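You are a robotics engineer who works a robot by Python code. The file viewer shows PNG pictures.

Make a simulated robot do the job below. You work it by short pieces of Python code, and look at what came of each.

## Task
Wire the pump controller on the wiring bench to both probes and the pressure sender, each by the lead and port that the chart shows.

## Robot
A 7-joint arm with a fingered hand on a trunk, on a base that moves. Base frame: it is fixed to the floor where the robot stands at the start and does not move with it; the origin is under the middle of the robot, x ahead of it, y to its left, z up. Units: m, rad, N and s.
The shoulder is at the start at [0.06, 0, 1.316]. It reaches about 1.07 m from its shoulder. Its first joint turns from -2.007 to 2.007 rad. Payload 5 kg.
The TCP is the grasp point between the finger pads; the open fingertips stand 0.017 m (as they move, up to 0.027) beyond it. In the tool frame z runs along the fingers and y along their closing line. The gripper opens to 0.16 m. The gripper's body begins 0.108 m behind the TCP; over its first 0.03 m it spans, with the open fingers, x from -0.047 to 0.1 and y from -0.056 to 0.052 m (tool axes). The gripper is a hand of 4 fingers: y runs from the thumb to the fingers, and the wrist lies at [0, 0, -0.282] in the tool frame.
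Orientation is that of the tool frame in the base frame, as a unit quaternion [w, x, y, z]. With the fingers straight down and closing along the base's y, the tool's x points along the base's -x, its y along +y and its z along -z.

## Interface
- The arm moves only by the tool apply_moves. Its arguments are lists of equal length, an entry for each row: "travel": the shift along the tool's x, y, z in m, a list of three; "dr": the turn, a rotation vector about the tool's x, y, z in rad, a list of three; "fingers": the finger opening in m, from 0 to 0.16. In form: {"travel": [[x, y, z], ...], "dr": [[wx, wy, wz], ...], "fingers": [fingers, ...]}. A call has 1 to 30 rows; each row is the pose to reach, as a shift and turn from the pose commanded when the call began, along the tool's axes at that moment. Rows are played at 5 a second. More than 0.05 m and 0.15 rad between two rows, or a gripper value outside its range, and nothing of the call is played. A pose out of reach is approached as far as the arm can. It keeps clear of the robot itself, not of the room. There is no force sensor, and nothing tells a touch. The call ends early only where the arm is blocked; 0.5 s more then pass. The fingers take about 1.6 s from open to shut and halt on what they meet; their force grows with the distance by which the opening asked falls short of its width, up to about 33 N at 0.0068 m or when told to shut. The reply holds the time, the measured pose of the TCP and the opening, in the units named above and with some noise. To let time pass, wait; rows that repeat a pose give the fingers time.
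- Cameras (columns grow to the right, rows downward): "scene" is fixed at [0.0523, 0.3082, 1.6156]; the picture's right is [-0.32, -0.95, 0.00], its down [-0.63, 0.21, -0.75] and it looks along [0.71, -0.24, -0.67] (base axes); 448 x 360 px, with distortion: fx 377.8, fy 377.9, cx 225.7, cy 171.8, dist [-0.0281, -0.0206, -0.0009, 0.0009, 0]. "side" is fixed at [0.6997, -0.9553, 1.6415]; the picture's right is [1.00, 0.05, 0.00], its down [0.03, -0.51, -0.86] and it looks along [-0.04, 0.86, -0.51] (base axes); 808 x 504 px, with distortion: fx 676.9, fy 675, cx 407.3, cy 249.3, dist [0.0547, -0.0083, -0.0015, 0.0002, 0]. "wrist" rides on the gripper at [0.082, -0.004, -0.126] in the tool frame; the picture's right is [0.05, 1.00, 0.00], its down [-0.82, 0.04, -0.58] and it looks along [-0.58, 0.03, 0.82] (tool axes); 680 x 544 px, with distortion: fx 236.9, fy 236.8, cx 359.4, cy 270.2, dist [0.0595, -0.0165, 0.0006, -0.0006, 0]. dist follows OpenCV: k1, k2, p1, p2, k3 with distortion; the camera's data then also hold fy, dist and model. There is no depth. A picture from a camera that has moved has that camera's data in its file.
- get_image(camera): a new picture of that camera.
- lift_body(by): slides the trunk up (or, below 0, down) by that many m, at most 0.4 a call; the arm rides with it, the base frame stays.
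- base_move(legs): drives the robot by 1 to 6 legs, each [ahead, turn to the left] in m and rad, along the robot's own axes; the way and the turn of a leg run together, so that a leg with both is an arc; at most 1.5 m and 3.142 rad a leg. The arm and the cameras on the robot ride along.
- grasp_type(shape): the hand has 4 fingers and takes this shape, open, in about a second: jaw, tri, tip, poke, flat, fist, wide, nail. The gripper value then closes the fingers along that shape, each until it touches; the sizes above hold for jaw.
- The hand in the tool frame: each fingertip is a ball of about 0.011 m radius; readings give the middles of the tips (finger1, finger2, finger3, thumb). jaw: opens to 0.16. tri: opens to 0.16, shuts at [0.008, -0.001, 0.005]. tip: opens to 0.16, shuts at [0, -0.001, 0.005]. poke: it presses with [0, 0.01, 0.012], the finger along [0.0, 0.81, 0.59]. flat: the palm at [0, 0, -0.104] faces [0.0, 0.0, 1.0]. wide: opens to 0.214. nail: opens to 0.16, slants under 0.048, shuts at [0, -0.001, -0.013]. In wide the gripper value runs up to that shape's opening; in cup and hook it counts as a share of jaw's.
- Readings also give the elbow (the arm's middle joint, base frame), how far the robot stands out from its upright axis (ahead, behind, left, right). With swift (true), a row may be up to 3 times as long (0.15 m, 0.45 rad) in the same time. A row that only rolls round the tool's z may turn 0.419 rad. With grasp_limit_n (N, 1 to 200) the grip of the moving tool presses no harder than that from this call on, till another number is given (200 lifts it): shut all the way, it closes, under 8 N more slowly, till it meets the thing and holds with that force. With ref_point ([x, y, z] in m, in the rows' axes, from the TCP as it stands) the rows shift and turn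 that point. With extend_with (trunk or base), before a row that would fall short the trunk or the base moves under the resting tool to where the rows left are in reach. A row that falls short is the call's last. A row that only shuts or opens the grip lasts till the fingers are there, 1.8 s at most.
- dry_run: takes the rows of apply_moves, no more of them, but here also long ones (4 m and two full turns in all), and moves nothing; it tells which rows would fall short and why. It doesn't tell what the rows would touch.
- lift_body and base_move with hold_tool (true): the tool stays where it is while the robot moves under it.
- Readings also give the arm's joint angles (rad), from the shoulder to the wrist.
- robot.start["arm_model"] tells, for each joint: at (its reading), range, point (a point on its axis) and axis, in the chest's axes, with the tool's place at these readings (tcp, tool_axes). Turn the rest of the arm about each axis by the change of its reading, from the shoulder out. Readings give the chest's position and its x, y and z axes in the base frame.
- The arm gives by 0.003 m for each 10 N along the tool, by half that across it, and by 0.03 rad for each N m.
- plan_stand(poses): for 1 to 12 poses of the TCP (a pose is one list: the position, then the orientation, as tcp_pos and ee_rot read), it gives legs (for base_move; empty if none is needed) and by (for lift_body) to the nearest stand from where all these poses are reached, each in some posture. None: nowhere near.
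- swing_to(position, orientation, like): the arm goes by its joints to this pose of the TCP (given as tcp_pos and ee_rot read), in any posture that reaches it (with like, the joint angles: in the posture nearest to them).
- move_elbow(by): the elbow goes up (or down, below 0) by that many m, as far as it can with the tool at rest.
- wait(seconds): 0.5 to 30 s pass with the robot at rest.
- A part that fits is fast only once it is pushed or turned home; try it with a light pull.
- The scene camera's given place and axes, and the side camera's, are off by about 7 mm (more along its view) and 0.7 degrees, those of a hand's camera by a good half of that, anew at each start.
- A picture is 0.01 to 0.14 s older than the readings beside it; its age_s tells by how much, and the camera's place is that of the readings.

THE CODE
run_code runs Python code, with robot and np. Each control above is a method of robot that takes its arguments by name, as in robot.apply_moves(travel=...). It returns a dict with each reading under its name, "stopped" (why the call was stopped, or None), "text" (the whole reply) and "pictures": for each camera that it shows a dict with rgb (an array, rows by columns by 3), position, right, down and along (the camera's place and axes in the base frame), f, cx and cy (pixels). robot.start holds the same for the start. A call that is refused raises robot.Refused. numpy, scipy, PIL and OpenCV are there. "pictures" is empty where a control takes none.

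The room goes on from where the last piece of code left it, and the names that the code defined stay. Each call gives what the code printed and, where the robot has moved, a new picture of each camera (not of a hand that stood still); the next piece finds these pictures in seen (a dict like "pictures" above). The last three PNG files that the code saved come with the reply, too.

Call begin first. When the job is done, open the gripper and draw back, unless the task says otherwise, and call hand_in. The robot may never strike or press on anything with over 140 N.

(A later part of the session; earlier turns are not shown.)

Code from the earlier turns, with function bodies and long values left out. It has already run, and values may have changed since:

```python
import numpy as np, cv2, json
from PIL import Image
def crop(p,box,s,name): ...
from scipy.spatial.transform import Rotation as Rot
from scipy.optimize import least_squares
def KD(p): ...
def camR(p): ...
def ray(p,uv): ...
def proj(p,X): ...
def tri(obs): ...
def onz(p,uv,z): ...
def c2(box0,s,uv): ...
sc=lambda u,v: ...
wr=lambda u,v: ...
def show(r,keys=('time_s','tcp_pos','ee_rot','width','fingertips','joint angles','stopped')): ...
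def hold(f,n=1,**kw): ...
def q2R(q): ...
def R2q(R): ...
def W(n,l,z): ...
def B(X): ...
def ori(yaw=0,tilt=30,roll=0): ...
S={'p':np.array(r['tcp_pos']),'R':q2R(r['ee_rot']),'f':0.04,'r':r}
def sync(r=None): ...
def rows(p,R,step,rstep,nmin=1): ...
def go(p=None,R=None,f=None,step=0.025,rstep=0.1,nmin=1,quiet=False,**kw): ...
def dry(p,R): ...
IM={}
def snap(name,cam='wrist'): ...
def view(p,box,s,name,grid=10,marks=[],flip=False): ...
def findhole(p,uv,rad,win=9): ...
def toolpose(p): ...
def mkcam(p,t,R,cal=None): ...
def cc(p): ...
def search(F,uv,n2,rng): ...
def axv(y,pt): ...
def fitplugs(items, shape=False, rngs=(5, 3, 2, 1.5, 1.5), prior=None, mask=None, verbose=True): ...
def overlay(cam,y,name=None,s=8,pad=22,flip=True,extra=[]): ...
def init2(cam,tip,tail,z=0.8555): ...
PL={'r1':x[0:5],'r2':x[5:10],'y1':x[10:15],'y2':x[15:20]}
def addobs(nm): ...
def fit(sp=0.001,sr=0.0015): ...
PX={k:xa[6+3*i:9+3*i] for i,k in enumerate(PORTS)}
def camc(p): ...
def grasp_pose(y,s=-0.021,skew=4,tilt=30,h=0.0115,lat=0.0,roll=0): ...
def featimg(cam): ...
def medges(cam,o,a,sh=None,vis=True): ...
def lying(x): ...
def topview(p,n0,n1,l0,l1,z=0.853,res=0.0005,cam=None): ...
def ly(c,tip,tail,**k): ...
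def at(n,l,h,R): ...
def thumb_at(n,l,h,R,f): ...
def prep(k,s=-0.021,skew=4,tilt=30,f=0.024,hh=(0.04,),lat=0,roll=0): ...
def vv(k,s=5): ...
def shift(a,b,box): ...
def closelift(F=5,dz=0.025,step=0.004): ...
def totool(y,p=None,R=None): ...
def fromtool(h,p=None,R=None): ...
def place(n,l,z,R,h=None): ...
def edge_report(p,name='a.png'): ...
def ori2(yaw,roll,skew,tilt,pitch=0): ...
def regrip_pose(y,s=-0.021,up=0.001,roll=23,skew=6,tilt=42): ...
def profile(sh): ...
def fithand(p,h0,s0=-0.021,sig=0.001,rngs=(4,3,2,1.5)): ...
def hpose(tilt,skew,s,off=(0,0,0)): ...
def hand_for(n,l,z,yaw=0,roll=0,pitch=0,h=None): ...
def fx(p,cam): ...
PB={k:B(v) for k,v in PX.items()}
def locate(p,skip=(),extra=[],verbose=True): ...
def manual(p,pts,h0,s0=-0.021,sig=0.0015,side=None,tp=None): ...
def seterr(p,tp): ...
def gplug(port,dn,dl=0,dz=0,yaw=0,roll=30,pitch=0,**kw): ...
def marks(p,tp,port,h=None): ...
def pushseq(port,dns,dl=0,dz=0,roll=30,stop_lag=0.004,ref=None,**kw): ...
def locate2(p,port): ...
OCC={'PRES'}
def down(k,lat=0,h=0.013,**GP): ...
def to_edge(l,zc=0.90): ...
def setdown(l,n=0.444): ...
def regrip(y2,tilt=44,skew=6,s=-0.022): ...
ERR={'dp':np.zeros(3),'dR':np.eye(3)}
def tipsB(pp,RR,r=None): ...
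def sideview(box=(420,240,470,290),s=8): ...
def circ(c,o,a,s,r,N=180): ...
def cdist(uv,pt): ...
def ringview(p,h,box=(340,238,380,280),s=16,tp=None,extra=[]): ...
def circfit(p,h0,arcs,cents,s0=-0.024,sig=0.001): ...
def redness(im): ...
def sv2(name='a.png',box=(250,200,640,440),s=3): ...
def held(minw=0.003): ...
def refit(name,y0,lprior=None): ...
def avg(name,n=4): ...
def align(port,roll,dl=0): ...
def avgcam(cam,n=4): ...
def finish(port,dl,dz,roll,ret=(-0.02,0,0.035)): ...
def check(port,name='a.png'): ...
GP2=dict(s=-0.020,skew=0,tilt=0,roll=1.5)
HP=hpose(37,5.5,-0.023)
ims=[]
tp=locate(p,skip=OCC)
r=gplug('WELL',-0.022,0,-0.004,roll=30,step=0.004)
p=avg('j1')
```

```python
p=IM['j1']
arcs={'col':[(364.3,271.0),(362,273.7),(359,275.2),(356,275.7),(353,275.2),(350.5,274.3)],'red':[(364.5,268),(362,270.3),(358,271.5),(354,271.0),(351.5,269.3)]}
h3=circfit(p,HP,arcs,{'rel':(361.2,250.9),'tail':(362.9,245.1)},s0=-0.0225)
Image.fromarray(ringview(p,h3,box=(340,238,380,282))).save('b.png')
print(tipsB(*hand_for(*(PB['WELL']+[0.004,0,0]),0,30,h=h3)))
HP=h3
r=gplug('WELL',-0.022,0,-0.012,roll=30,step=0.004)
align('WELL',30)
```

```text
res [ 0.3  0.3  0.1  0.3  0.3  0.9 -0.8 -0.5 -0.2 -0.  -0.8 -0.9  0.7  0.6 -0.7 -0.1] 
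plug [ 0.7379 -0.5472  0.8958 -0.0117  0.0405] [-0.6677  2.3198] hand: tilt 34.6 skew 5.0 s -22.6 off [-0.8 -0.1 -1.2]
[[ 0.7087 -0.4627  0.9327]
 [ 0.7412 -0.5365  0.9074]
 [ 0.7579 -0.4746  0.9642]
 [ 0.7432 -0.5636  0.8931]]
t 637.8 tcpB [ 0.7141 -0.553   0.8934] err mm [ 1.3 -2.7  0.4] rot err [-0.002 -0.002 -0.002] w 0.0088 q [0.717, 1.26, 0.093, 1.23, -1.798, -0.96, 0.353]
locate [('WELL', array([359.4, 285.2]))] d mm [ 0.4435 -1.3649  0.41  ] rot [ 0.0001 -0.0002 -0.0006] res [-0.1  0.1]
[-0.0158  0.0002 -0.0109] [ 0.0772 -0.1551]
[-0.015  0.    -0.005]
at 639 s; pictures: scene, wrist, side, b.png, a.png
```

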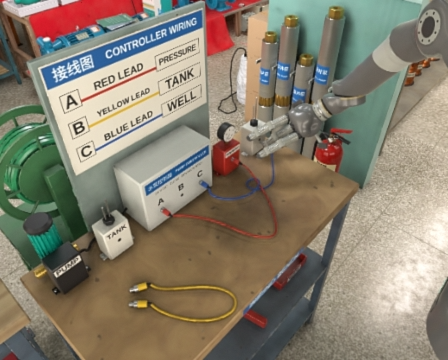

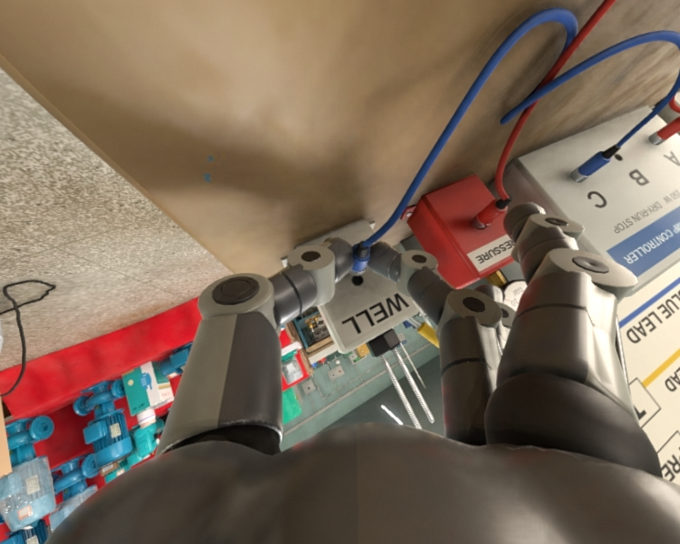

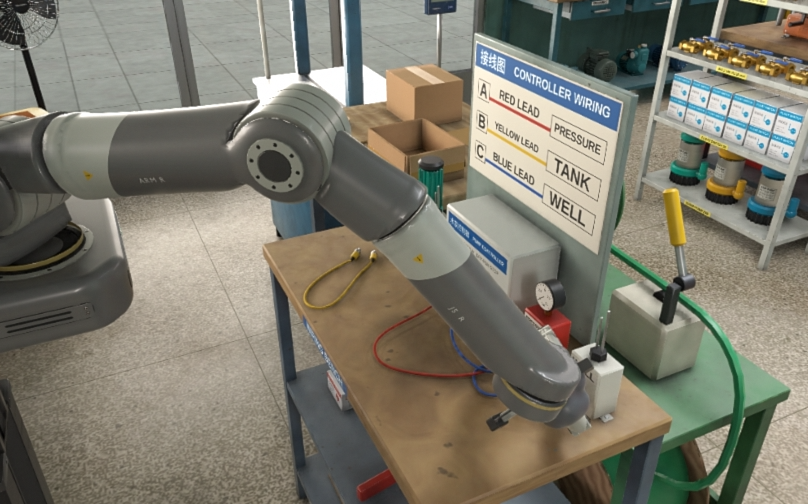

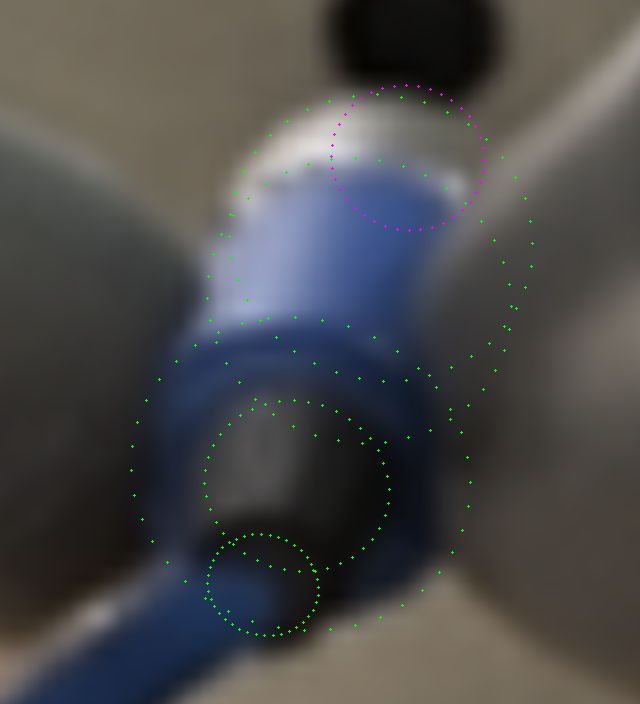

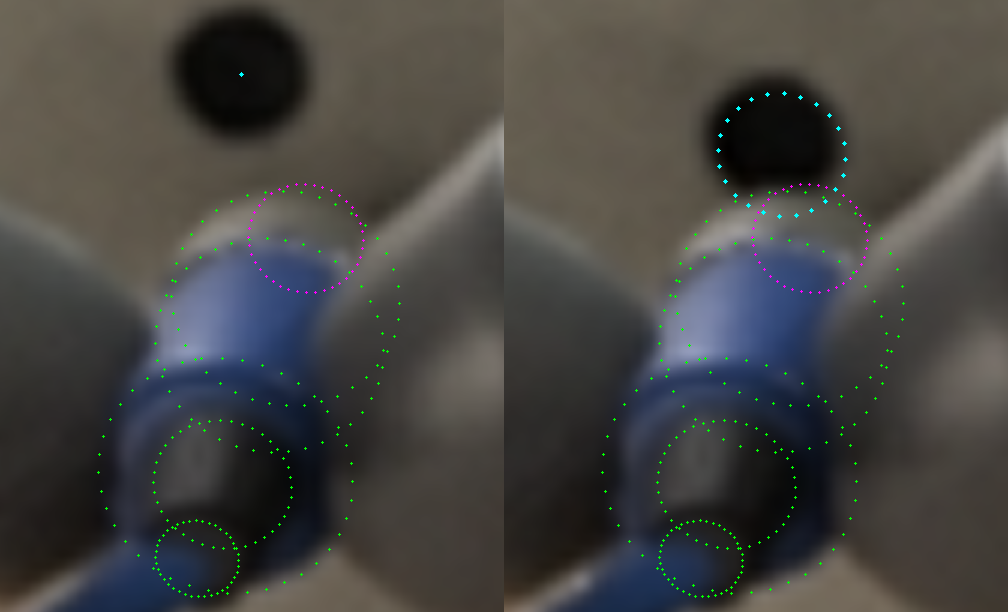

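```python
HP=circfit(IM['j1'],HP,arcs,{'rel':(361.2,250.9),'tail':(362.9,245.1)},s0=-0.0238)
# features on the box face for tracking: corners found in the located picture
def mkfeat(p,tp,port,box):
    c=mkcam(p,*tp); g=cv2.cvtColor(p['rgb'],cv2.COLOR_RGB2GRAY); m=np.zeros_like(g); m[box[1]:box[3],box[0]:box[2]]=255
    uv=cv2.goodFeaturesToTrack(g,30,0.08,4,mask=m)[:,0]; Xs=[]
    for u in uv:
        d=ray(c,u); d=d[1] if isinstance(d,tuple) else d; Xs.append(c['position']+d*(PB[port][0]-B(c['position'])[0])/B(d)[0])
    return dict(g=g,uv=uv,X=np.array(Xs))
FT={}
def locate3(p,port):
    F_=FT[port]; g=cv2.cvtColor(p['rgb'],cv2.COLOR_RGB2GRAY)
    def pose(x): return p['cp']+ERR['dp']+x[:3],Rot.from_rotvec(x[3:]).as_matrix()@ERR['dR']@p['cR']
    c=mkcam(p,*pose(np.zeros(6))); u0=np.array([proj(c,X) for X in F_['X']],np.float32)
    u1,st,er=cv2.calcOpticalFlowPyrLK(F_['g'],g,F_['uv'].reshape(-1,1,2),u0.reshape(-1,1,2).copy(),winSize=(13,13),maxLevel=1,flags=cv2.OPTFLOW_USE_INITIAL_FLOW)
    ok=st[:,0]==1; u1=u1[:,0]
    s=least_squares(lambda x:np.r_[np.ravel([(proj(mkcam(p,*pose(x)),X)-u)/0.3 for X,u in zip(F_['X'][ok],u1[ok])]),B(x[:3])/[0.004,0.001,0.001],x[3:]/0.004],np.zeros(6),x_scale=0.001,loss='soft_l1')
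    return pose(s.x)
r=gplug('WELL',-0.016,0,-0.012,roll=30,step=0.004,quiet=True)
p=snap('i3'); tp=locate(p,skip=OCC); seterr(p,tp); FT['WELL']=mkfeat(p,tp,'WELL',(340,298,410,345)); print(len(FT['WELL']['uv']))
_locate2=locate2
def locate2(p,port): return locate3(p,port) if port in FT else _locate2(p,port)
r=gplug('WELL',-0.015,0,-0.005,roll=30,step=0.004,quiet=True)
p=snap('i4'); tp2=locate2(p,'WELL'); print(fromtool(HP,*tp2)[:3]-PB['WELL'])
a1=ringview(p,HP,box=(338,238,380,292),s=12,tp=tp2,extra=list(circ(mkcam(p,*tp2),PX['WELL'],W(1,0,0),0,0.0043,24)))
r=gplug('WELL',-0.015,0,0.0005,roll=30,step=0.004,quiet=True)
p=snap('i4'); tp2=locate2(p,'WELL'); print(fromtool(HP,*tp2)[:3]-PB['WELL'])
a2=ringview(p,HP,box=(338,238,380,292),s=12,tp=tp2,extra=list(circ(mkcam(p,*tp2),PX['WELL'],W(1,0,0),0,0.0043,24)))
Image.fromarray(np.hstack([a1,a2])).save('a.png')
```

```text
res [ 0.3  0.2  0.1  0.3  0.2  0.9 -0.8 -0.4 -0.2  0.1 -0.7 -0.9  0.8  0.6 -0.8 -0.1] 
plug [ 0.7392 -0.5469  0.8955 -0.0155  0.0456] [-0.8888  2.6112] hand: tilt 34.3 skew 5.0 s -23.9 off [-1.1 -0.2 -1.7]
locate [('WELL', array([360.9, 287.5]))] d mm [ 0.2699 -1.4796 -0.4571] rot [ 0.0001  0.0002 -0.0007] res [-0.2  0. ]
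24
[-0.0156  0.0003 -0.0047]
[-0.0149  0.0002  0.0008]
at 642 s; pictures: scene, wrist, side, a.png
```

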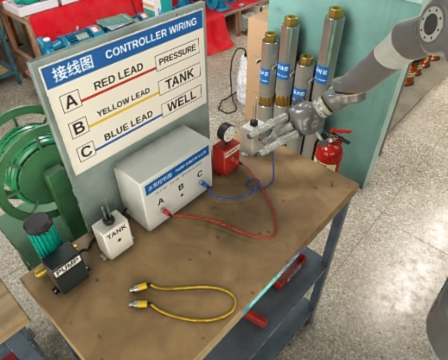

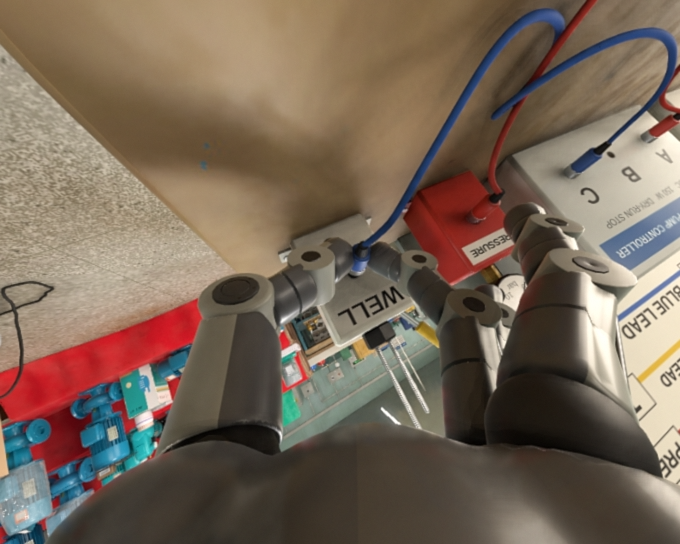

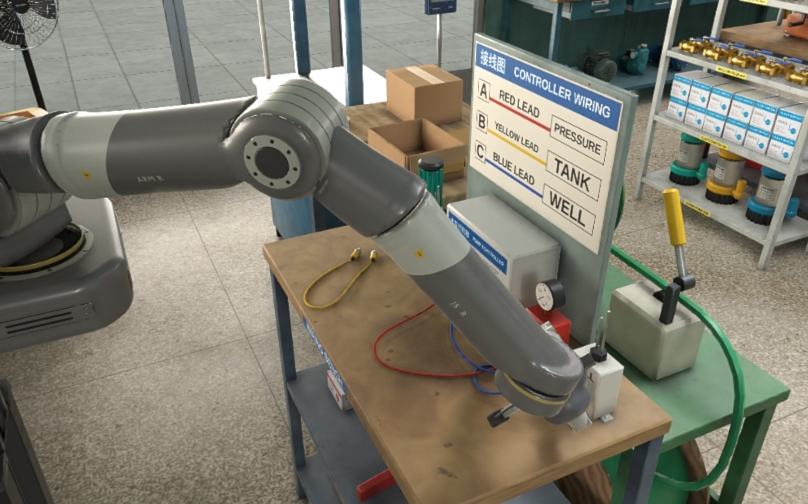

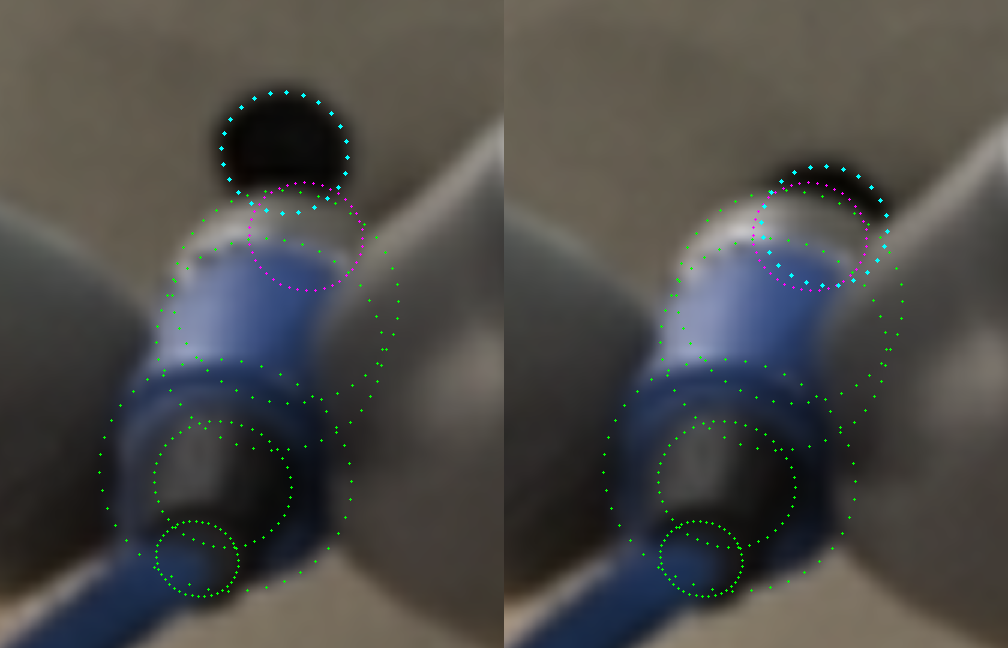

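```python
ims=pushseq('WELL',[-0.014,-0.012],dl=-0.0002,dz=-0.0003,roll=30,ref=IM['i4'],stop_lag=0.0035)
ims+=pushseq('WELL',[-0.0095,-0.007,-0.0045,-0.002],dl=-0.0002,dz=-0.0003,roll=30,ref=IM['i4'],stop_lag=0.003)
Image.fromarray(np.hstack([cv2.resize(i,(250,275)) for i in ims])).save('a.png')
```

```text
cmd -14.0 shoulder mm [-13.3   0.3   0.3] ang [0.  0.1] meas err [ 0.4 -0.8  0.5] w 0.0088 inhand px [ 0. -0.]
cmd -12.0 shoulder mm [-11.7   0.1   0.2] ang [0.  0.1] meas err [ 0.3 -1.3 -0.3] w 0.0088 inhand px [ 0.1 -0.1]
cmd -9.5 shoulder mm [-8.4  0.3 -0.4] ang [0.  0.1] meas err [ 0.7 -1.8 -1.2] w 0.0088 inhand px [ 0.1 -0.1]
cmd -7.0 shoulder mm [-7.1  0.1  0.1] ang [0.  0.1] meas err [ 0.2 -1.7  1.1] w 0.0088 inhand px [-0.2 -0.1]
cmd -4.5 shoulder mm [-4.1  0.7  0. ] ang [0.1 0.1] meas err [-1.8 -1.7  0.1] w 0.0089 inhand px [-0.3 -0.2]
cmd -2.0 shoulder mm [-1.6  0.2  0.6] ang [0.  0.2] meas err [-1.  -1.9 -0.2] w 0.0089 inhand px [ 0.  -0.2]
at 645 s; pictures: scene, wrist, side, a.png
```

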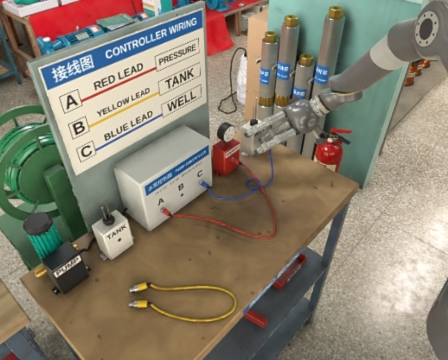

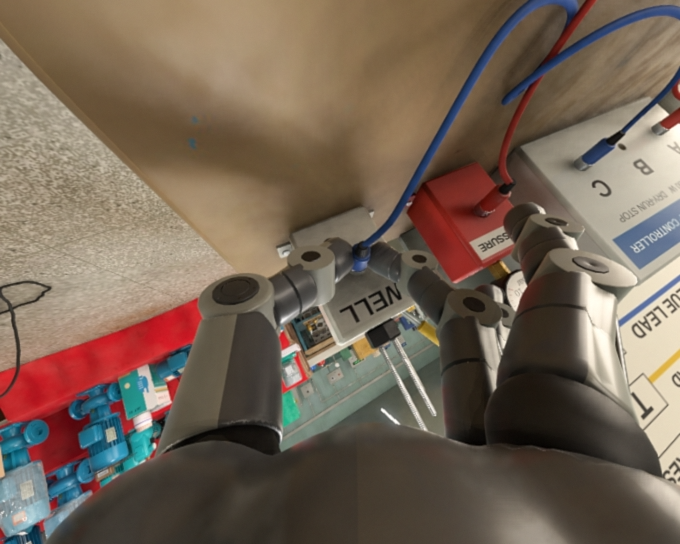

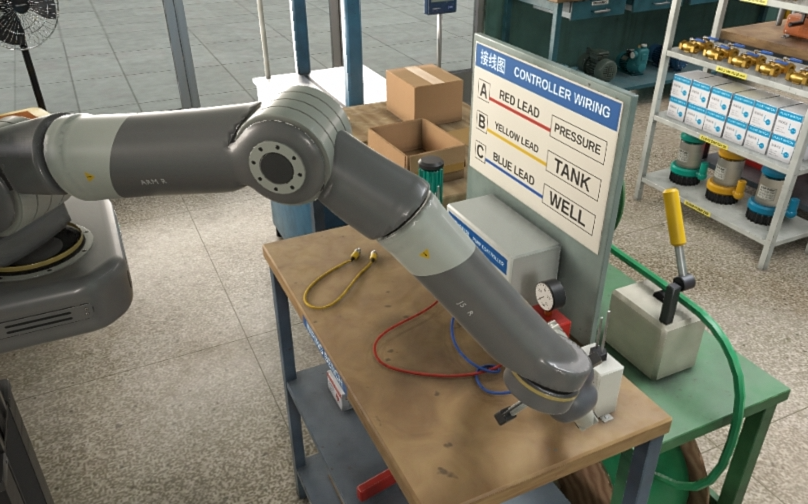

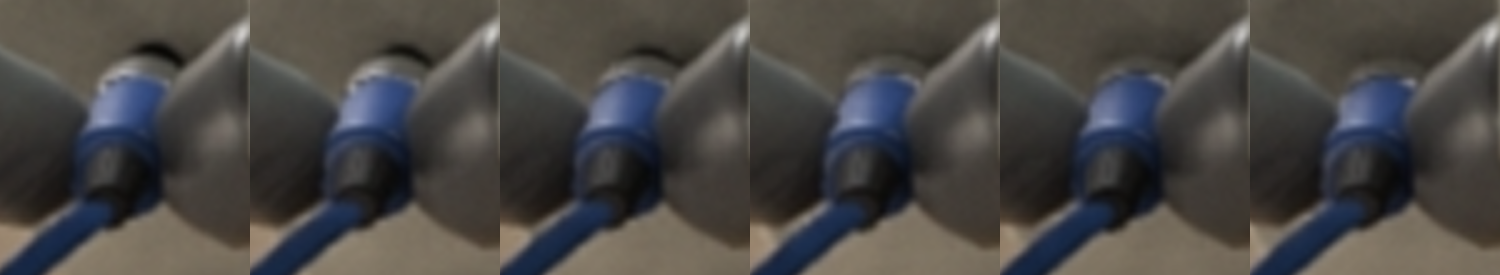

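```python
ims=pushseq('WELL',[0.0005,0.003,0.005,0.007,0.009,0.011,0.013],dl=-0.0002,dz=-0.0003,roll=30,ref=IM['i4'],stop_lag=0.0065)
Image.fromarray(np.hstack([cv2.resize(i,(220,242)) for i in ims])).save('a.png')
```

```text
cmd 0.5 shoulder mm [-0.9 -0.2  0.1] ang [0.  0.1] meas err [-3.5 -2.   0.1] w 0.0089 inhand px [-0.3 -0.4]
cmd 3.0 shoulder mm [ 1.2  0.  -0.1] ang [0.  0.1] meas err [-4.5 -1.8 -0.5] w 0.0089 inhand px [-0.1 -0.6]
cmd 5.0 shoulder mm [ 4.8  0.1 -0.4] ang [-0. -0.] meas err [-2.7 -2.6  1. ] w 0.0089 inhand px [-0.1 -0.7]
cmd 7.0 shoulder mm [ 5.1  0.3 -0.3] ang [0.  0.1] meas err [-4.8 -1.5  1. ] w 0.0089 inhand px [-0.2 -0.7]
cmd 9.0 shoulder mm [ 5.4  0.4 -0.6] ang [0. 0.] meas err [-6.5 -1.4  0.7] w 0.0089 inhand px [-0.2 -0.8]
cmd 11.0 shoulder mm [ 9.  1. -1.] ang [-0.1 -0. ] meas err [-8.2 -1.3  0.7] w 0.009 inhand px [-0.3 -0.9]
cmd 13.0 shoulder mm [14.5  1.9 -2. ] ang [-0.1 -0.1] meas err [-8.8 -2.4 -1. ] w 0.0094 inhand px [-0.  -0.9]
at 649 s; pictures: scene, wrist, side, a.png
```

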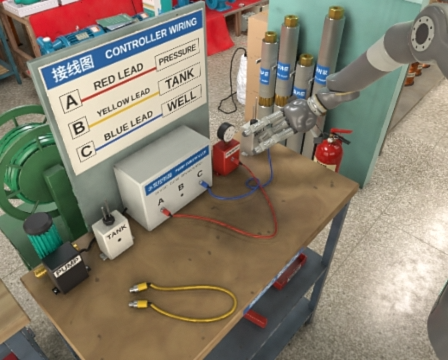

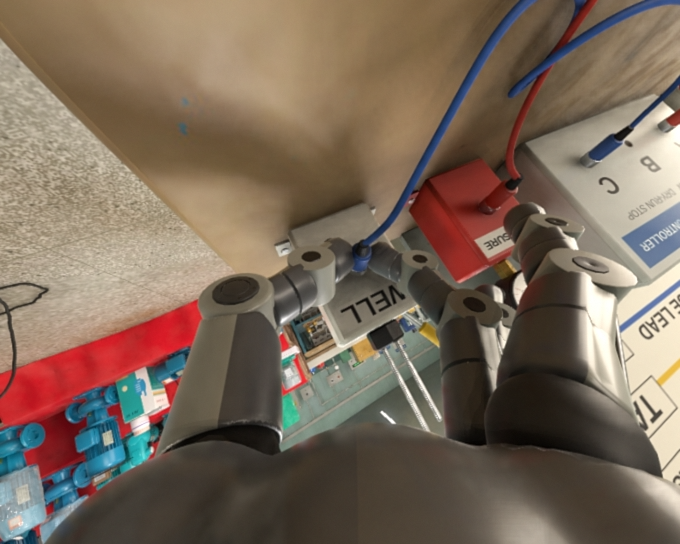

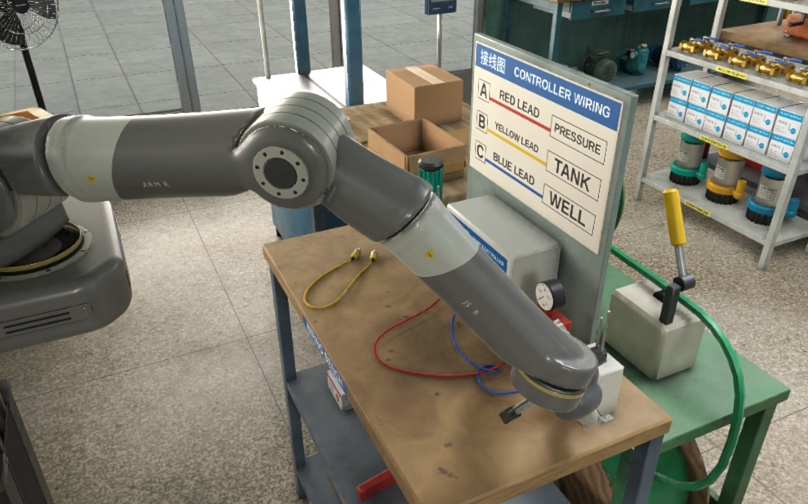

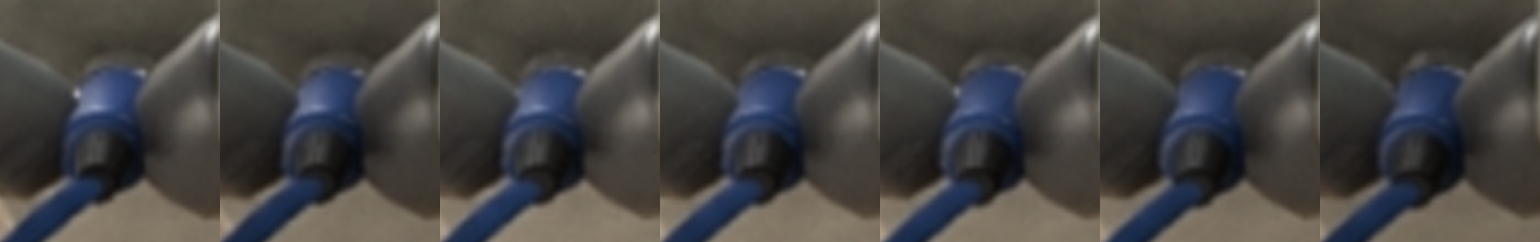

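```python
finish('WELL',-0.0002,-0.0003,30,ret=(-0.025,0,0.035));
```

```text
cmd 6.0 shoulder mm [ 5.1  0.6 -0.6] ang [0. 0.] meas err [-2.2 -2.1 -1. ] w 0.0098 inhand px [ 0.8 -0.7]
cmd 2.5 shoulder mm [ 7.5  2.1 -0.5] ang [0.  0.7] meas err [-0.  -1.2 -1. ] w 0.0098 inhand px [ 0.5 -0.4]
t 654.2 tcpB [ 0.7101 -0.5521  0.9413] err mm [-1.  -1.   1.4] rot err [-0.003  0.001 -0.   ] w 0.0274 q [0.717, 1.157, 0.086, 1.295, -1.82, -0.988, 0.414]
locate [('B', array([582.6, 138.5]))] d mm [ 0.3157 -0.1749 -0.0909] rot [-0.0004 -0.0001 -0.0013] res [-0.  0.]
median res px 0.261 n 108
[-0.4918  0.9449 -0.048 ] [-0.0736 -1.6368]
at 654 s; pictures: scene, wrist, side, a.png
```

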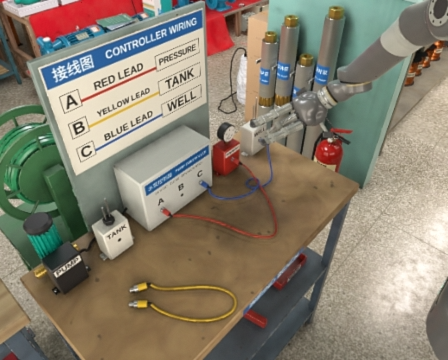

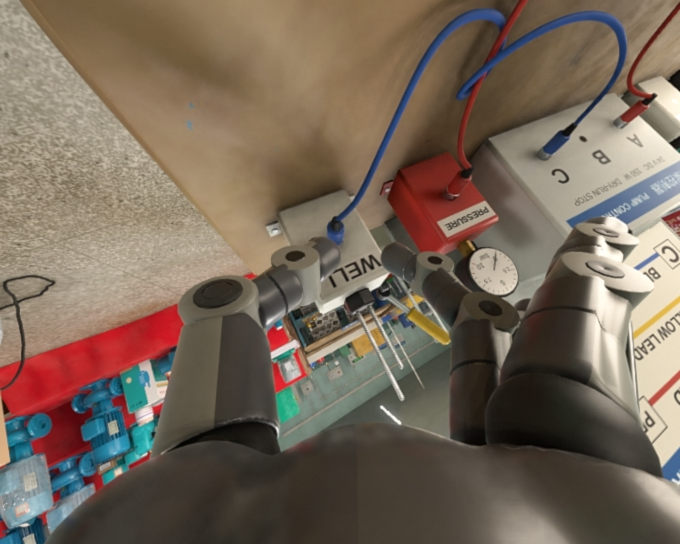

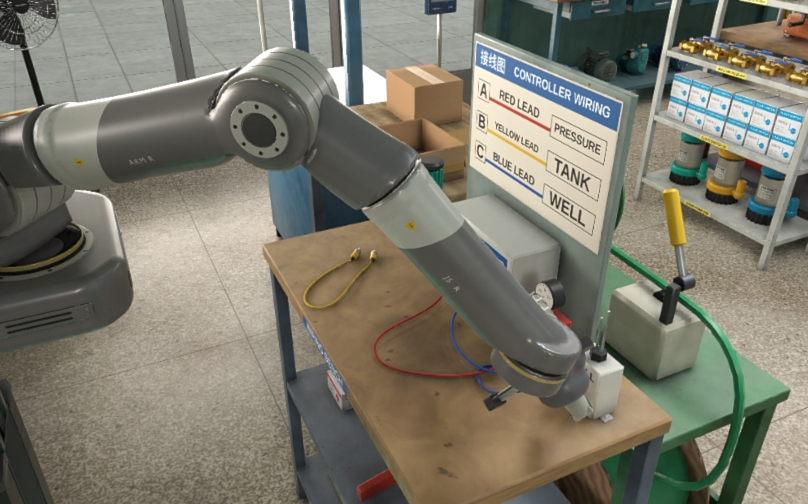

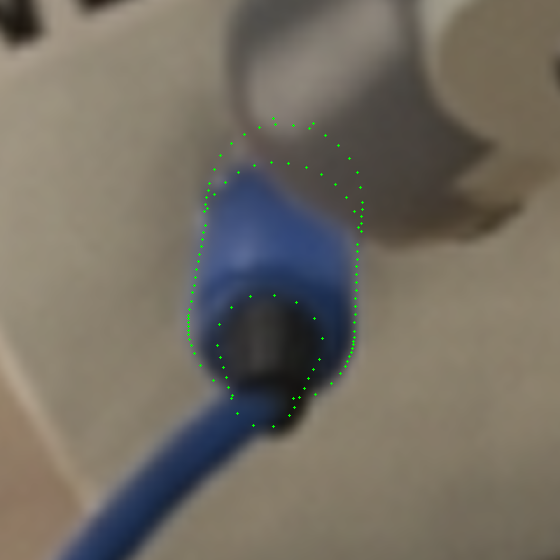

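```python
ERR['dp']=np.zeros(3);ERR['dR']=np.eye(3)
r=go(S['p']+W(-0.07,0,0.06),step=0.02)
r=go(W(0.62,-0.40,1.03),ori(0,10,5),f=0.021,step=0.02,rstep=0.08); p=snap('svb')
r=go(W(0.60,0.03,0.96),ori(40,0),step=0.02,rstep=0.08)
p=snap('sv'); c=camc(p)
for k in('y1','y2'): PL[k]=fitplugs([([c],PL[k])],prior=lying,rngs=(4,3,2,1.5)); print(k,PL[k],np.degrees(PL[k][3]))
for l_ in (0.10,0.04):
  for tl in (0,44):
    print(l_,tl); dry(*regrip_pose(np.array([0.4443,l_,0.857,np.pi/2,0]),s=-0.0205,up=0,roll=-19,skew=0,tilt=tl))
print([ (j['range']) for j in robot.start['arm_model']['joints']] if isinstance(robot.start['arm_model'],dict) and 'joints' in robot.start['arm_model'] else robot.start['arm_model'])
Image.fromarray(topview(IM['svb'],0.45,0.80,-0.65,-0.1,res=0.0005)).save('a.png')
```

```text
t 655.8 tcpB [ 0.6421 -0.5537  0.999 ] err mm [ 1.1 -2.6 -0.9] rot err [-0.003  0.001 -0.   ] w 0.0274 q [0.808, 0.944, 0.098, 1.573, -1.808, -0.995, 0.319]
t 657.8 tcpB [ 0.6202 -0.4011  1.0305] err mm [ 0.2 -1.1  0.5] rot err [-0.004 -0.002 -0.004] w 0.0215 q [0.012, 0.663, -0.325, 1.798, -2.381, -0.731, 1.049]
t 662.5 tcpB [0.6009 0.0298 0.9596] err mm [ 0.9 -0.2 -0.4] rot err [-0.006  0.001 -0.003] w 0.0215 q [-0.747, 0.956, -0.353, 1.449, -2.496, -0.946, 1.372]
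median res px 0.192 n 133
y1 [ 0.6511  0.0391  0.857   1.1199 -0.0023] 64.16556949700451
median res px 0.196 n 136
y2 [ 0.6216  0.0623  0.8571  0.7974 -0.0002] 45.685565464159104
0.1 0
every row is in reach
fingertips at the last pose, as now bent (base frame): [[0.256, 0.197, 0.834], [0.334, 0.275, 0.848], [0.229, 0.251, 0.833], [0.37, 0.295, 0.864]]
0.1 44
every row is in reach
fingertips at the last pose, as now bent (base frame): [[0.267, 0.197, 0.809], [0.333, 0.275, 0.848], [0.235, 0.23, 0.848], [0.37, 0.294, 0.864]]
0.04 0
every row is in reach
fingertips at the last pose, as now bent (base frame): [[0.285, 0.145, 0.834], [0.363, 0.222, 0.848], [0.259, 0.199, 0.833], [0.399, 0.242, 0.864]]
0.04 44
every row is in reach
fingertips at the last pose, as now bent (base frame): [[0.296, 0.144, 0.809], [0.362, 0.223, 0.848], [0.264, 0.178, 0.848], [0.399, 0.241, 0.864]]
{'at': [0.12776, 0.06632, -0.04625, 1.95407, -0.36757, 1.32244, -2.11743], 'range': [[-1.95477, 1.95477], [-0.31416, 2.70526], [-2.56563, 2.56563], [0.03491, 2.56563], [-2.86234, 2.86234], [-2.86234, 2.86234], [-3.00197, 3.00197]], 'point': [[0.06, -0.0001, -0.0999], [0.06, -0.0001, 0.0001], [0.0676, -0.0011, 0.1159], [0.1242, -0.0102, 0.3835], [0.2527, -0.0328, 0.3644], [0.4898, -0.0749, 0.2483], [0.4898, -0.0749, 0.1783]], 'axis': [[0.0, 0.0001, -1.0], [0.1275, 0.9918, 0.0001], [0.0656, -0.0085, 0.9978], [0.1731, 0.9849, -0.003], [0.8869, -0.1572, -0.4344], [0.4502, 0.7398, -0.5001], [0.0001, 0.0001, -1.0]], 'slides': [False, False, False, False, False, False, False], 'tcp': [0.4898, -0.0748, -0.0334], 'tool_axes': [[-1.0, 0.0, -0.0001], [0.0, 1.0, 0.0001], [0.0001, 0.0001, -1.0]]}
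at 662 s; pictures: scene, wrist, side, a.png
```

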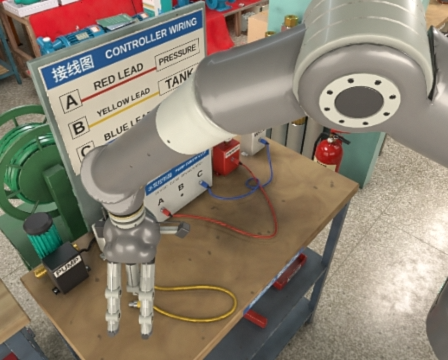

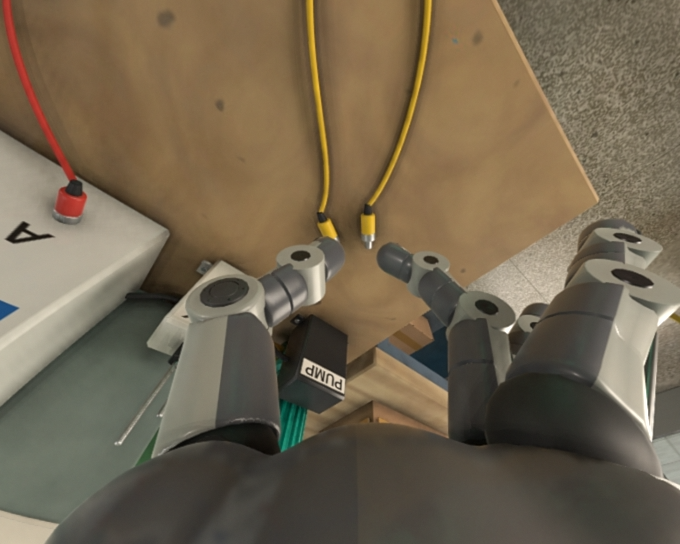

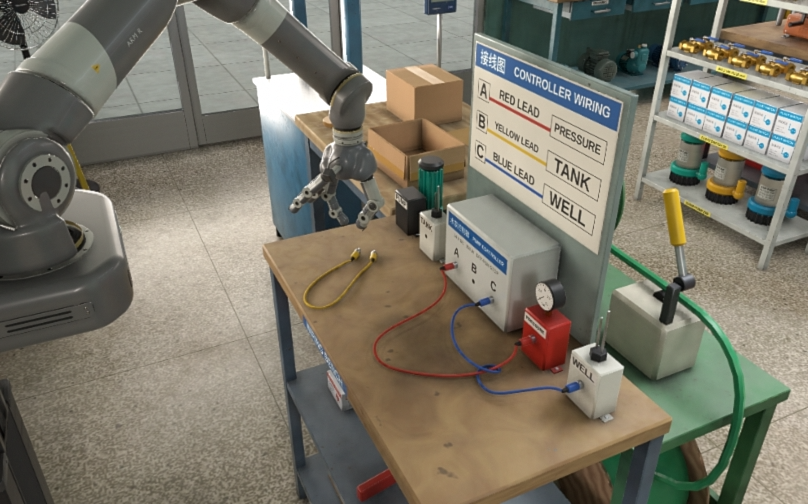

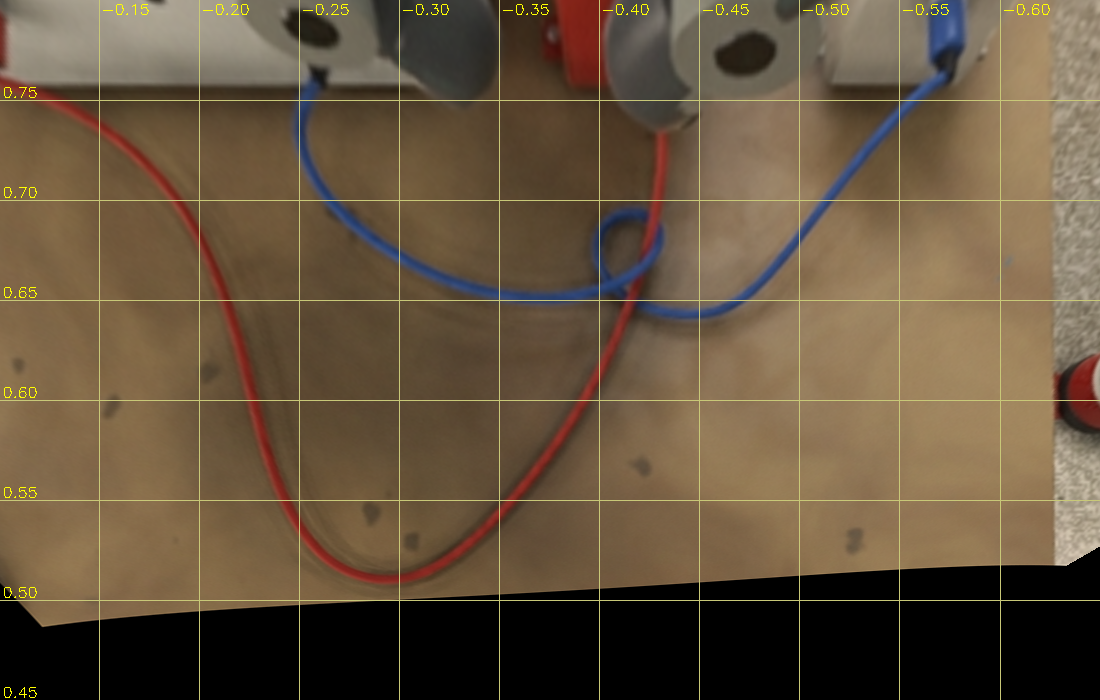

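```python
prep('y2',f=0.0195,hh=(0.05,0.027),**GP2); print(totool(PL['y2']))
y=down('y2',lat=0,h=0.0133,**GP2); Image.fromarray(view(IM['k0'],(290,190,430,330),4.5,None,flip=True,grid=0)).save('a.png'); print(S['r']['fingertips'])
```

```text
median res px 0.217 n 137
y2 [0.6224 0.0637 0.8573 0.7888 0.0019] 45.19243060726015
median res px 0.151 n 133
y2 [ 0.6213  0.061   0.86    0.7893 -0.0018] 45.2236535226745
(array([-0.0173, -0.0021,  0.0219]), array([-1.    ,  0.0005,  0.0018]))
t 665.2 tcpB [0.6077 0.0462 0.8694] err mm [ 0.7 -0.9  1.1] rot err [-0.003 -0.    -0.001] w 0.0202 q [-0.735, 1.161, -0.349, 1.314, -2.403, -0.89, 1.215]
median res px 0.175 n 131
[ 0.6208  0.0619  0.8572  0.7885 -0.0013] (array([-0.0202,  0.0003,  0.0111]), array([-1.    , -0.0008,  0.0013]))
[[0.0294, 0.1227, -0.0129], [-0.0001, 0.0212, 0.0072], [-0.0304, 0.1216, -0.0115], [-0.0005, -0.0222, 0.0043]]
at 665 s; pictures: scene, wrist, side, a.png
```

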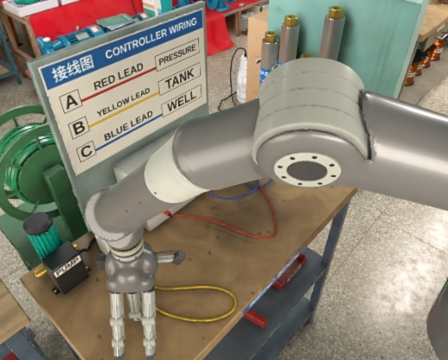

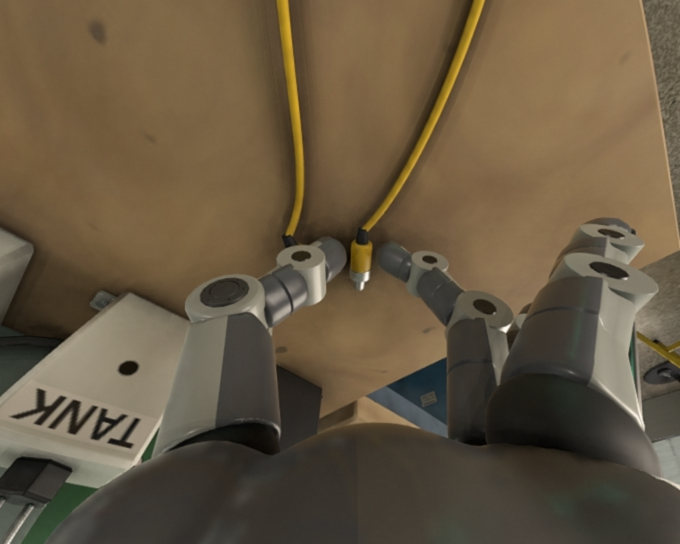

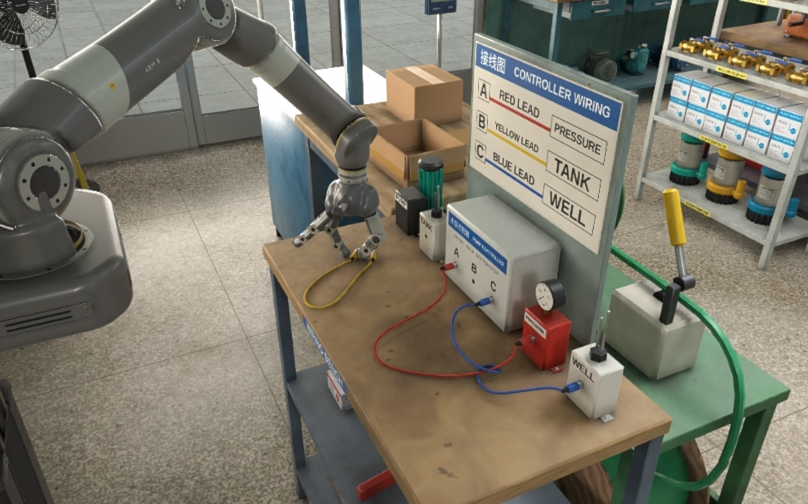

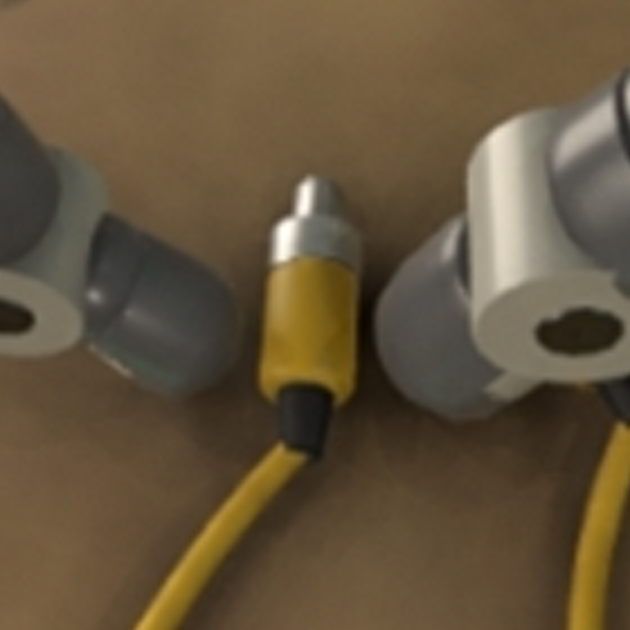

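```python
r=go(S['p']+0.001*axv(y[3],0),quiet=True)
r=closelift(5,0.0025); held(0.006)
HP=(np.array([-0.0192,-0.0012,0.0113]),np.array([-1.,0.0,0.0]))
p=snap('k1'); y=fitplugs([([camc(p)],fromtool(HP))],prior=lambda x:np.repeat((x[2]-0.859)/0.001,3),rngs=(3,2,1.5)); print(y,totool(y))
ims=[]
for n_,l_,yw in [(0.55,0.09,62),(0.49,0.085,80)]:
    R1=ori(yw,0,1.5); r=go(place(n_,l_,0.8595,R1),R1,step=0.004,rstep=0.04); held(0.005); ims.append(sv2(None,(240,200,480,380),3))
Image.fromarray(np.hstack(ims)).save('a.png')
```

```text
None 0.0065 [[0.0295, 0.1091, -0.0017], [0.0004, 0.013, 0.0068], [-0.0298, 0.1149, -0.0067], [-0.0004, -0.0161, 0.0034]] [-0.0002 -0.0021 -0.002 ]
median res px 0.183 n 127
[0.6222 0.0609 0.8591 0.7867 0.0144] (array([-0.0195, -0.0013,  0.0117]), array([-0.9999, -0.0023, -0.0144]))
t 671.1 tcpB [0.5407 0.0718 0.8702] err mm [ 0.5 -1.7 -0.6] rot err [-0.002 -0.008 -0.003] w 0.0066 q [-0.838, 1.072, -0.325, 1.504, -2.433, -0.766, 0.941]
t 674.2 tcpB [0.4857 0.066  0.8694] err mm [-0.1 -0.2 -1.4] rot err [-0.002 -0.004 -0.005] w 0.0066 q [-0.892, 0.997, -0.305, 1.684, -2.445, -0.651, 0.595]
at 674 s; pictures: scene, wrist, side, a.png
```

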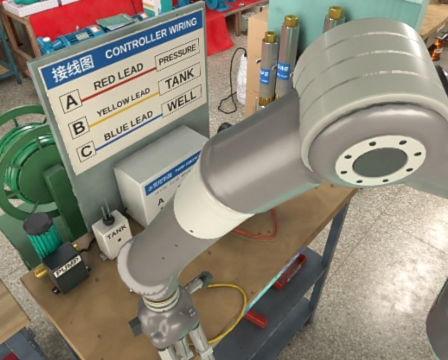

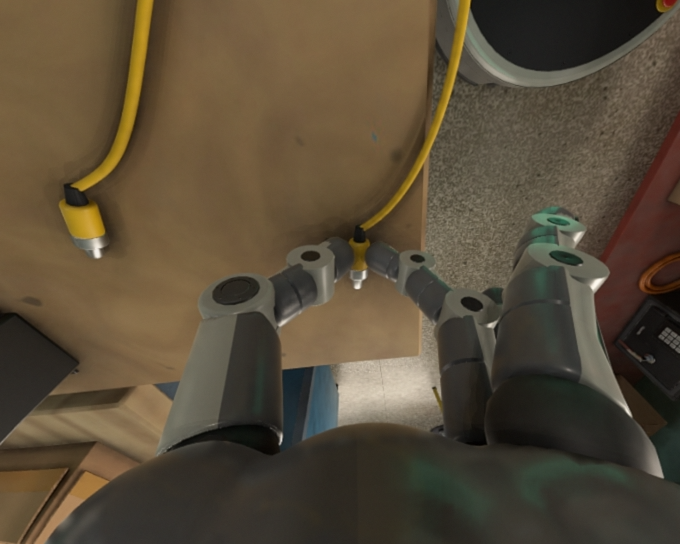

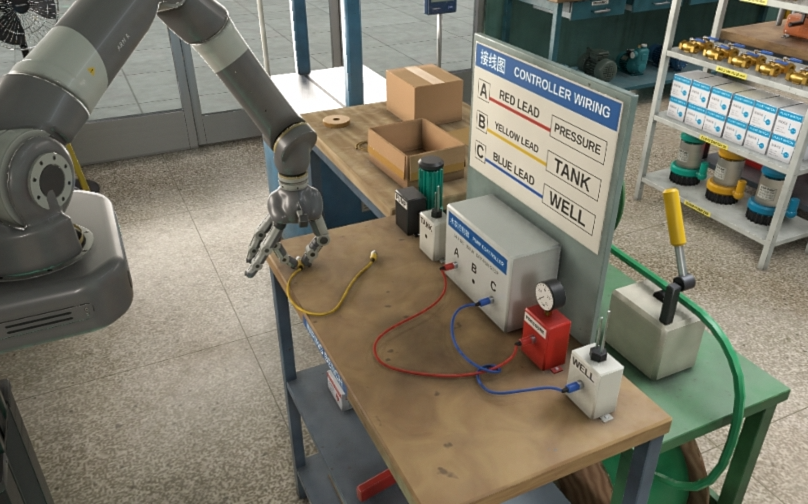

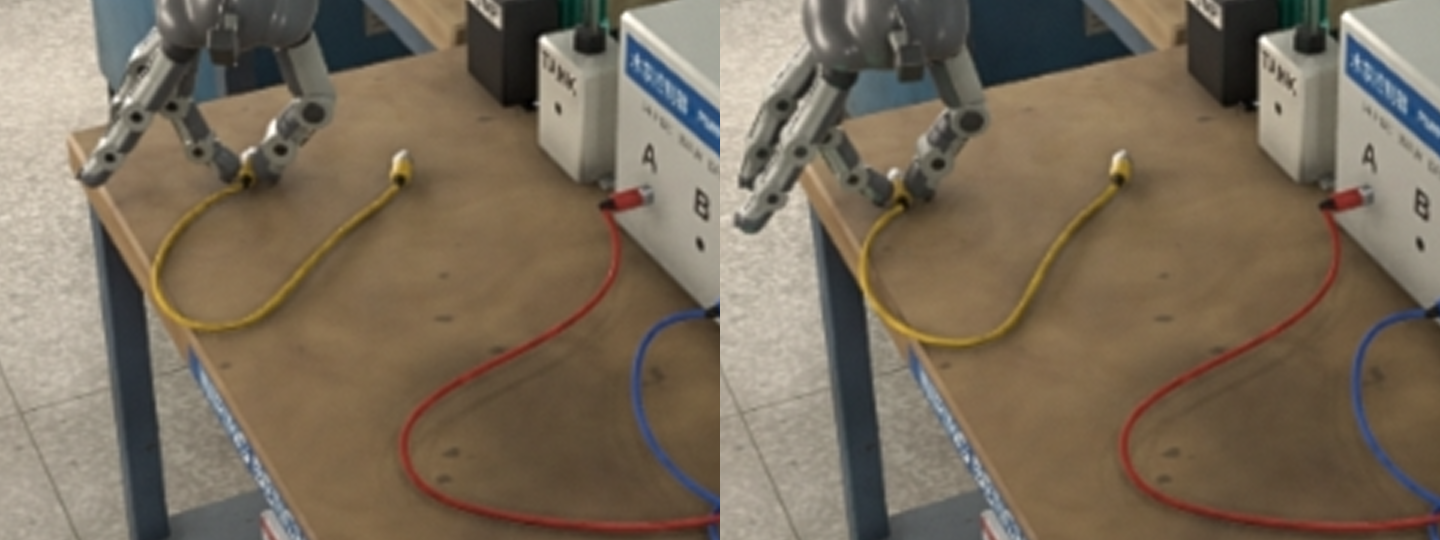

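```python
LE=0.075
R1=ori(90,0,0); r=go(place(0.452,LE,0.8595,R1),R1,step=0.003,rstep=0.04); held(0.005)
p=snap('k0'); c=camc(p)
y=fitplugs([([c],fromtool(HP))],prior=lambda x:np.repeat((x[2]-0.859)/0.001,3),rngs=(3,2,1.5)); print(y,totool(y))
Image.fromarray(topview(p,0.42,0.48,LE-0.10,LE+0.07,z=0.85,res=0.00012,cam=c)).save('a.png')
prof=topview(p,0.425,0.465,LE+0.02,LE+0.06,z=0.85,res=0.0002,cam=c)[:,45:].astype(float).mean(2); prof=np.median(prof,1); g=np.gradient(cv2.GaussianBlur(prof[:,None],(1,0),0,sigmaY=1.5)[:,0]); ns=np.arange(0.465,0.425,-0.0002)[:len(g)]
print([(round(ns[i],4),round(g[i],1)) for i in range(2,len(g)-2) if abs(g[i])>0.35 and abs(g[i])==np.abs(g[max(0,i-5):i+6]).max()])
```

```text
t 677.4 tcpB [0.4528 0.0539 0.8696] err mm [ 2.  -1.9 -1.2] rot err [-0.002 -0.001 -0.001] w 0.0066 q [-0.941, 0.946, -0.307, 1.82, -2.431, -0.536, 0.36]
median res px 0.185 n 120
[0.4523 0.0752 0.859  1.5699 0.0151] (array([-0.0194, -0.0015,  0.0118]), array([-0.9999, -0.0009, -0.0151]))
[(np.float64(0.461), np.float64(0.4)), (np.float64(0.4576), np.float64(0.5)), (np.float64(0.4504), np.float64(5.8)), (np.float64(0.442), np.float64(4.7)), (np.float64(0.4384), np.float64(-2.1)), (np.float64(0.4344), np.float64(0.5)), (np.float64(0.4332), np.float64(-0.5)), (np.float64(0.4282), np.float64(-0.4)), (np.float64(0.4268), np.float64(-0.5))]
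at 677 s; pictures: scene, wrist, side, a.png
```

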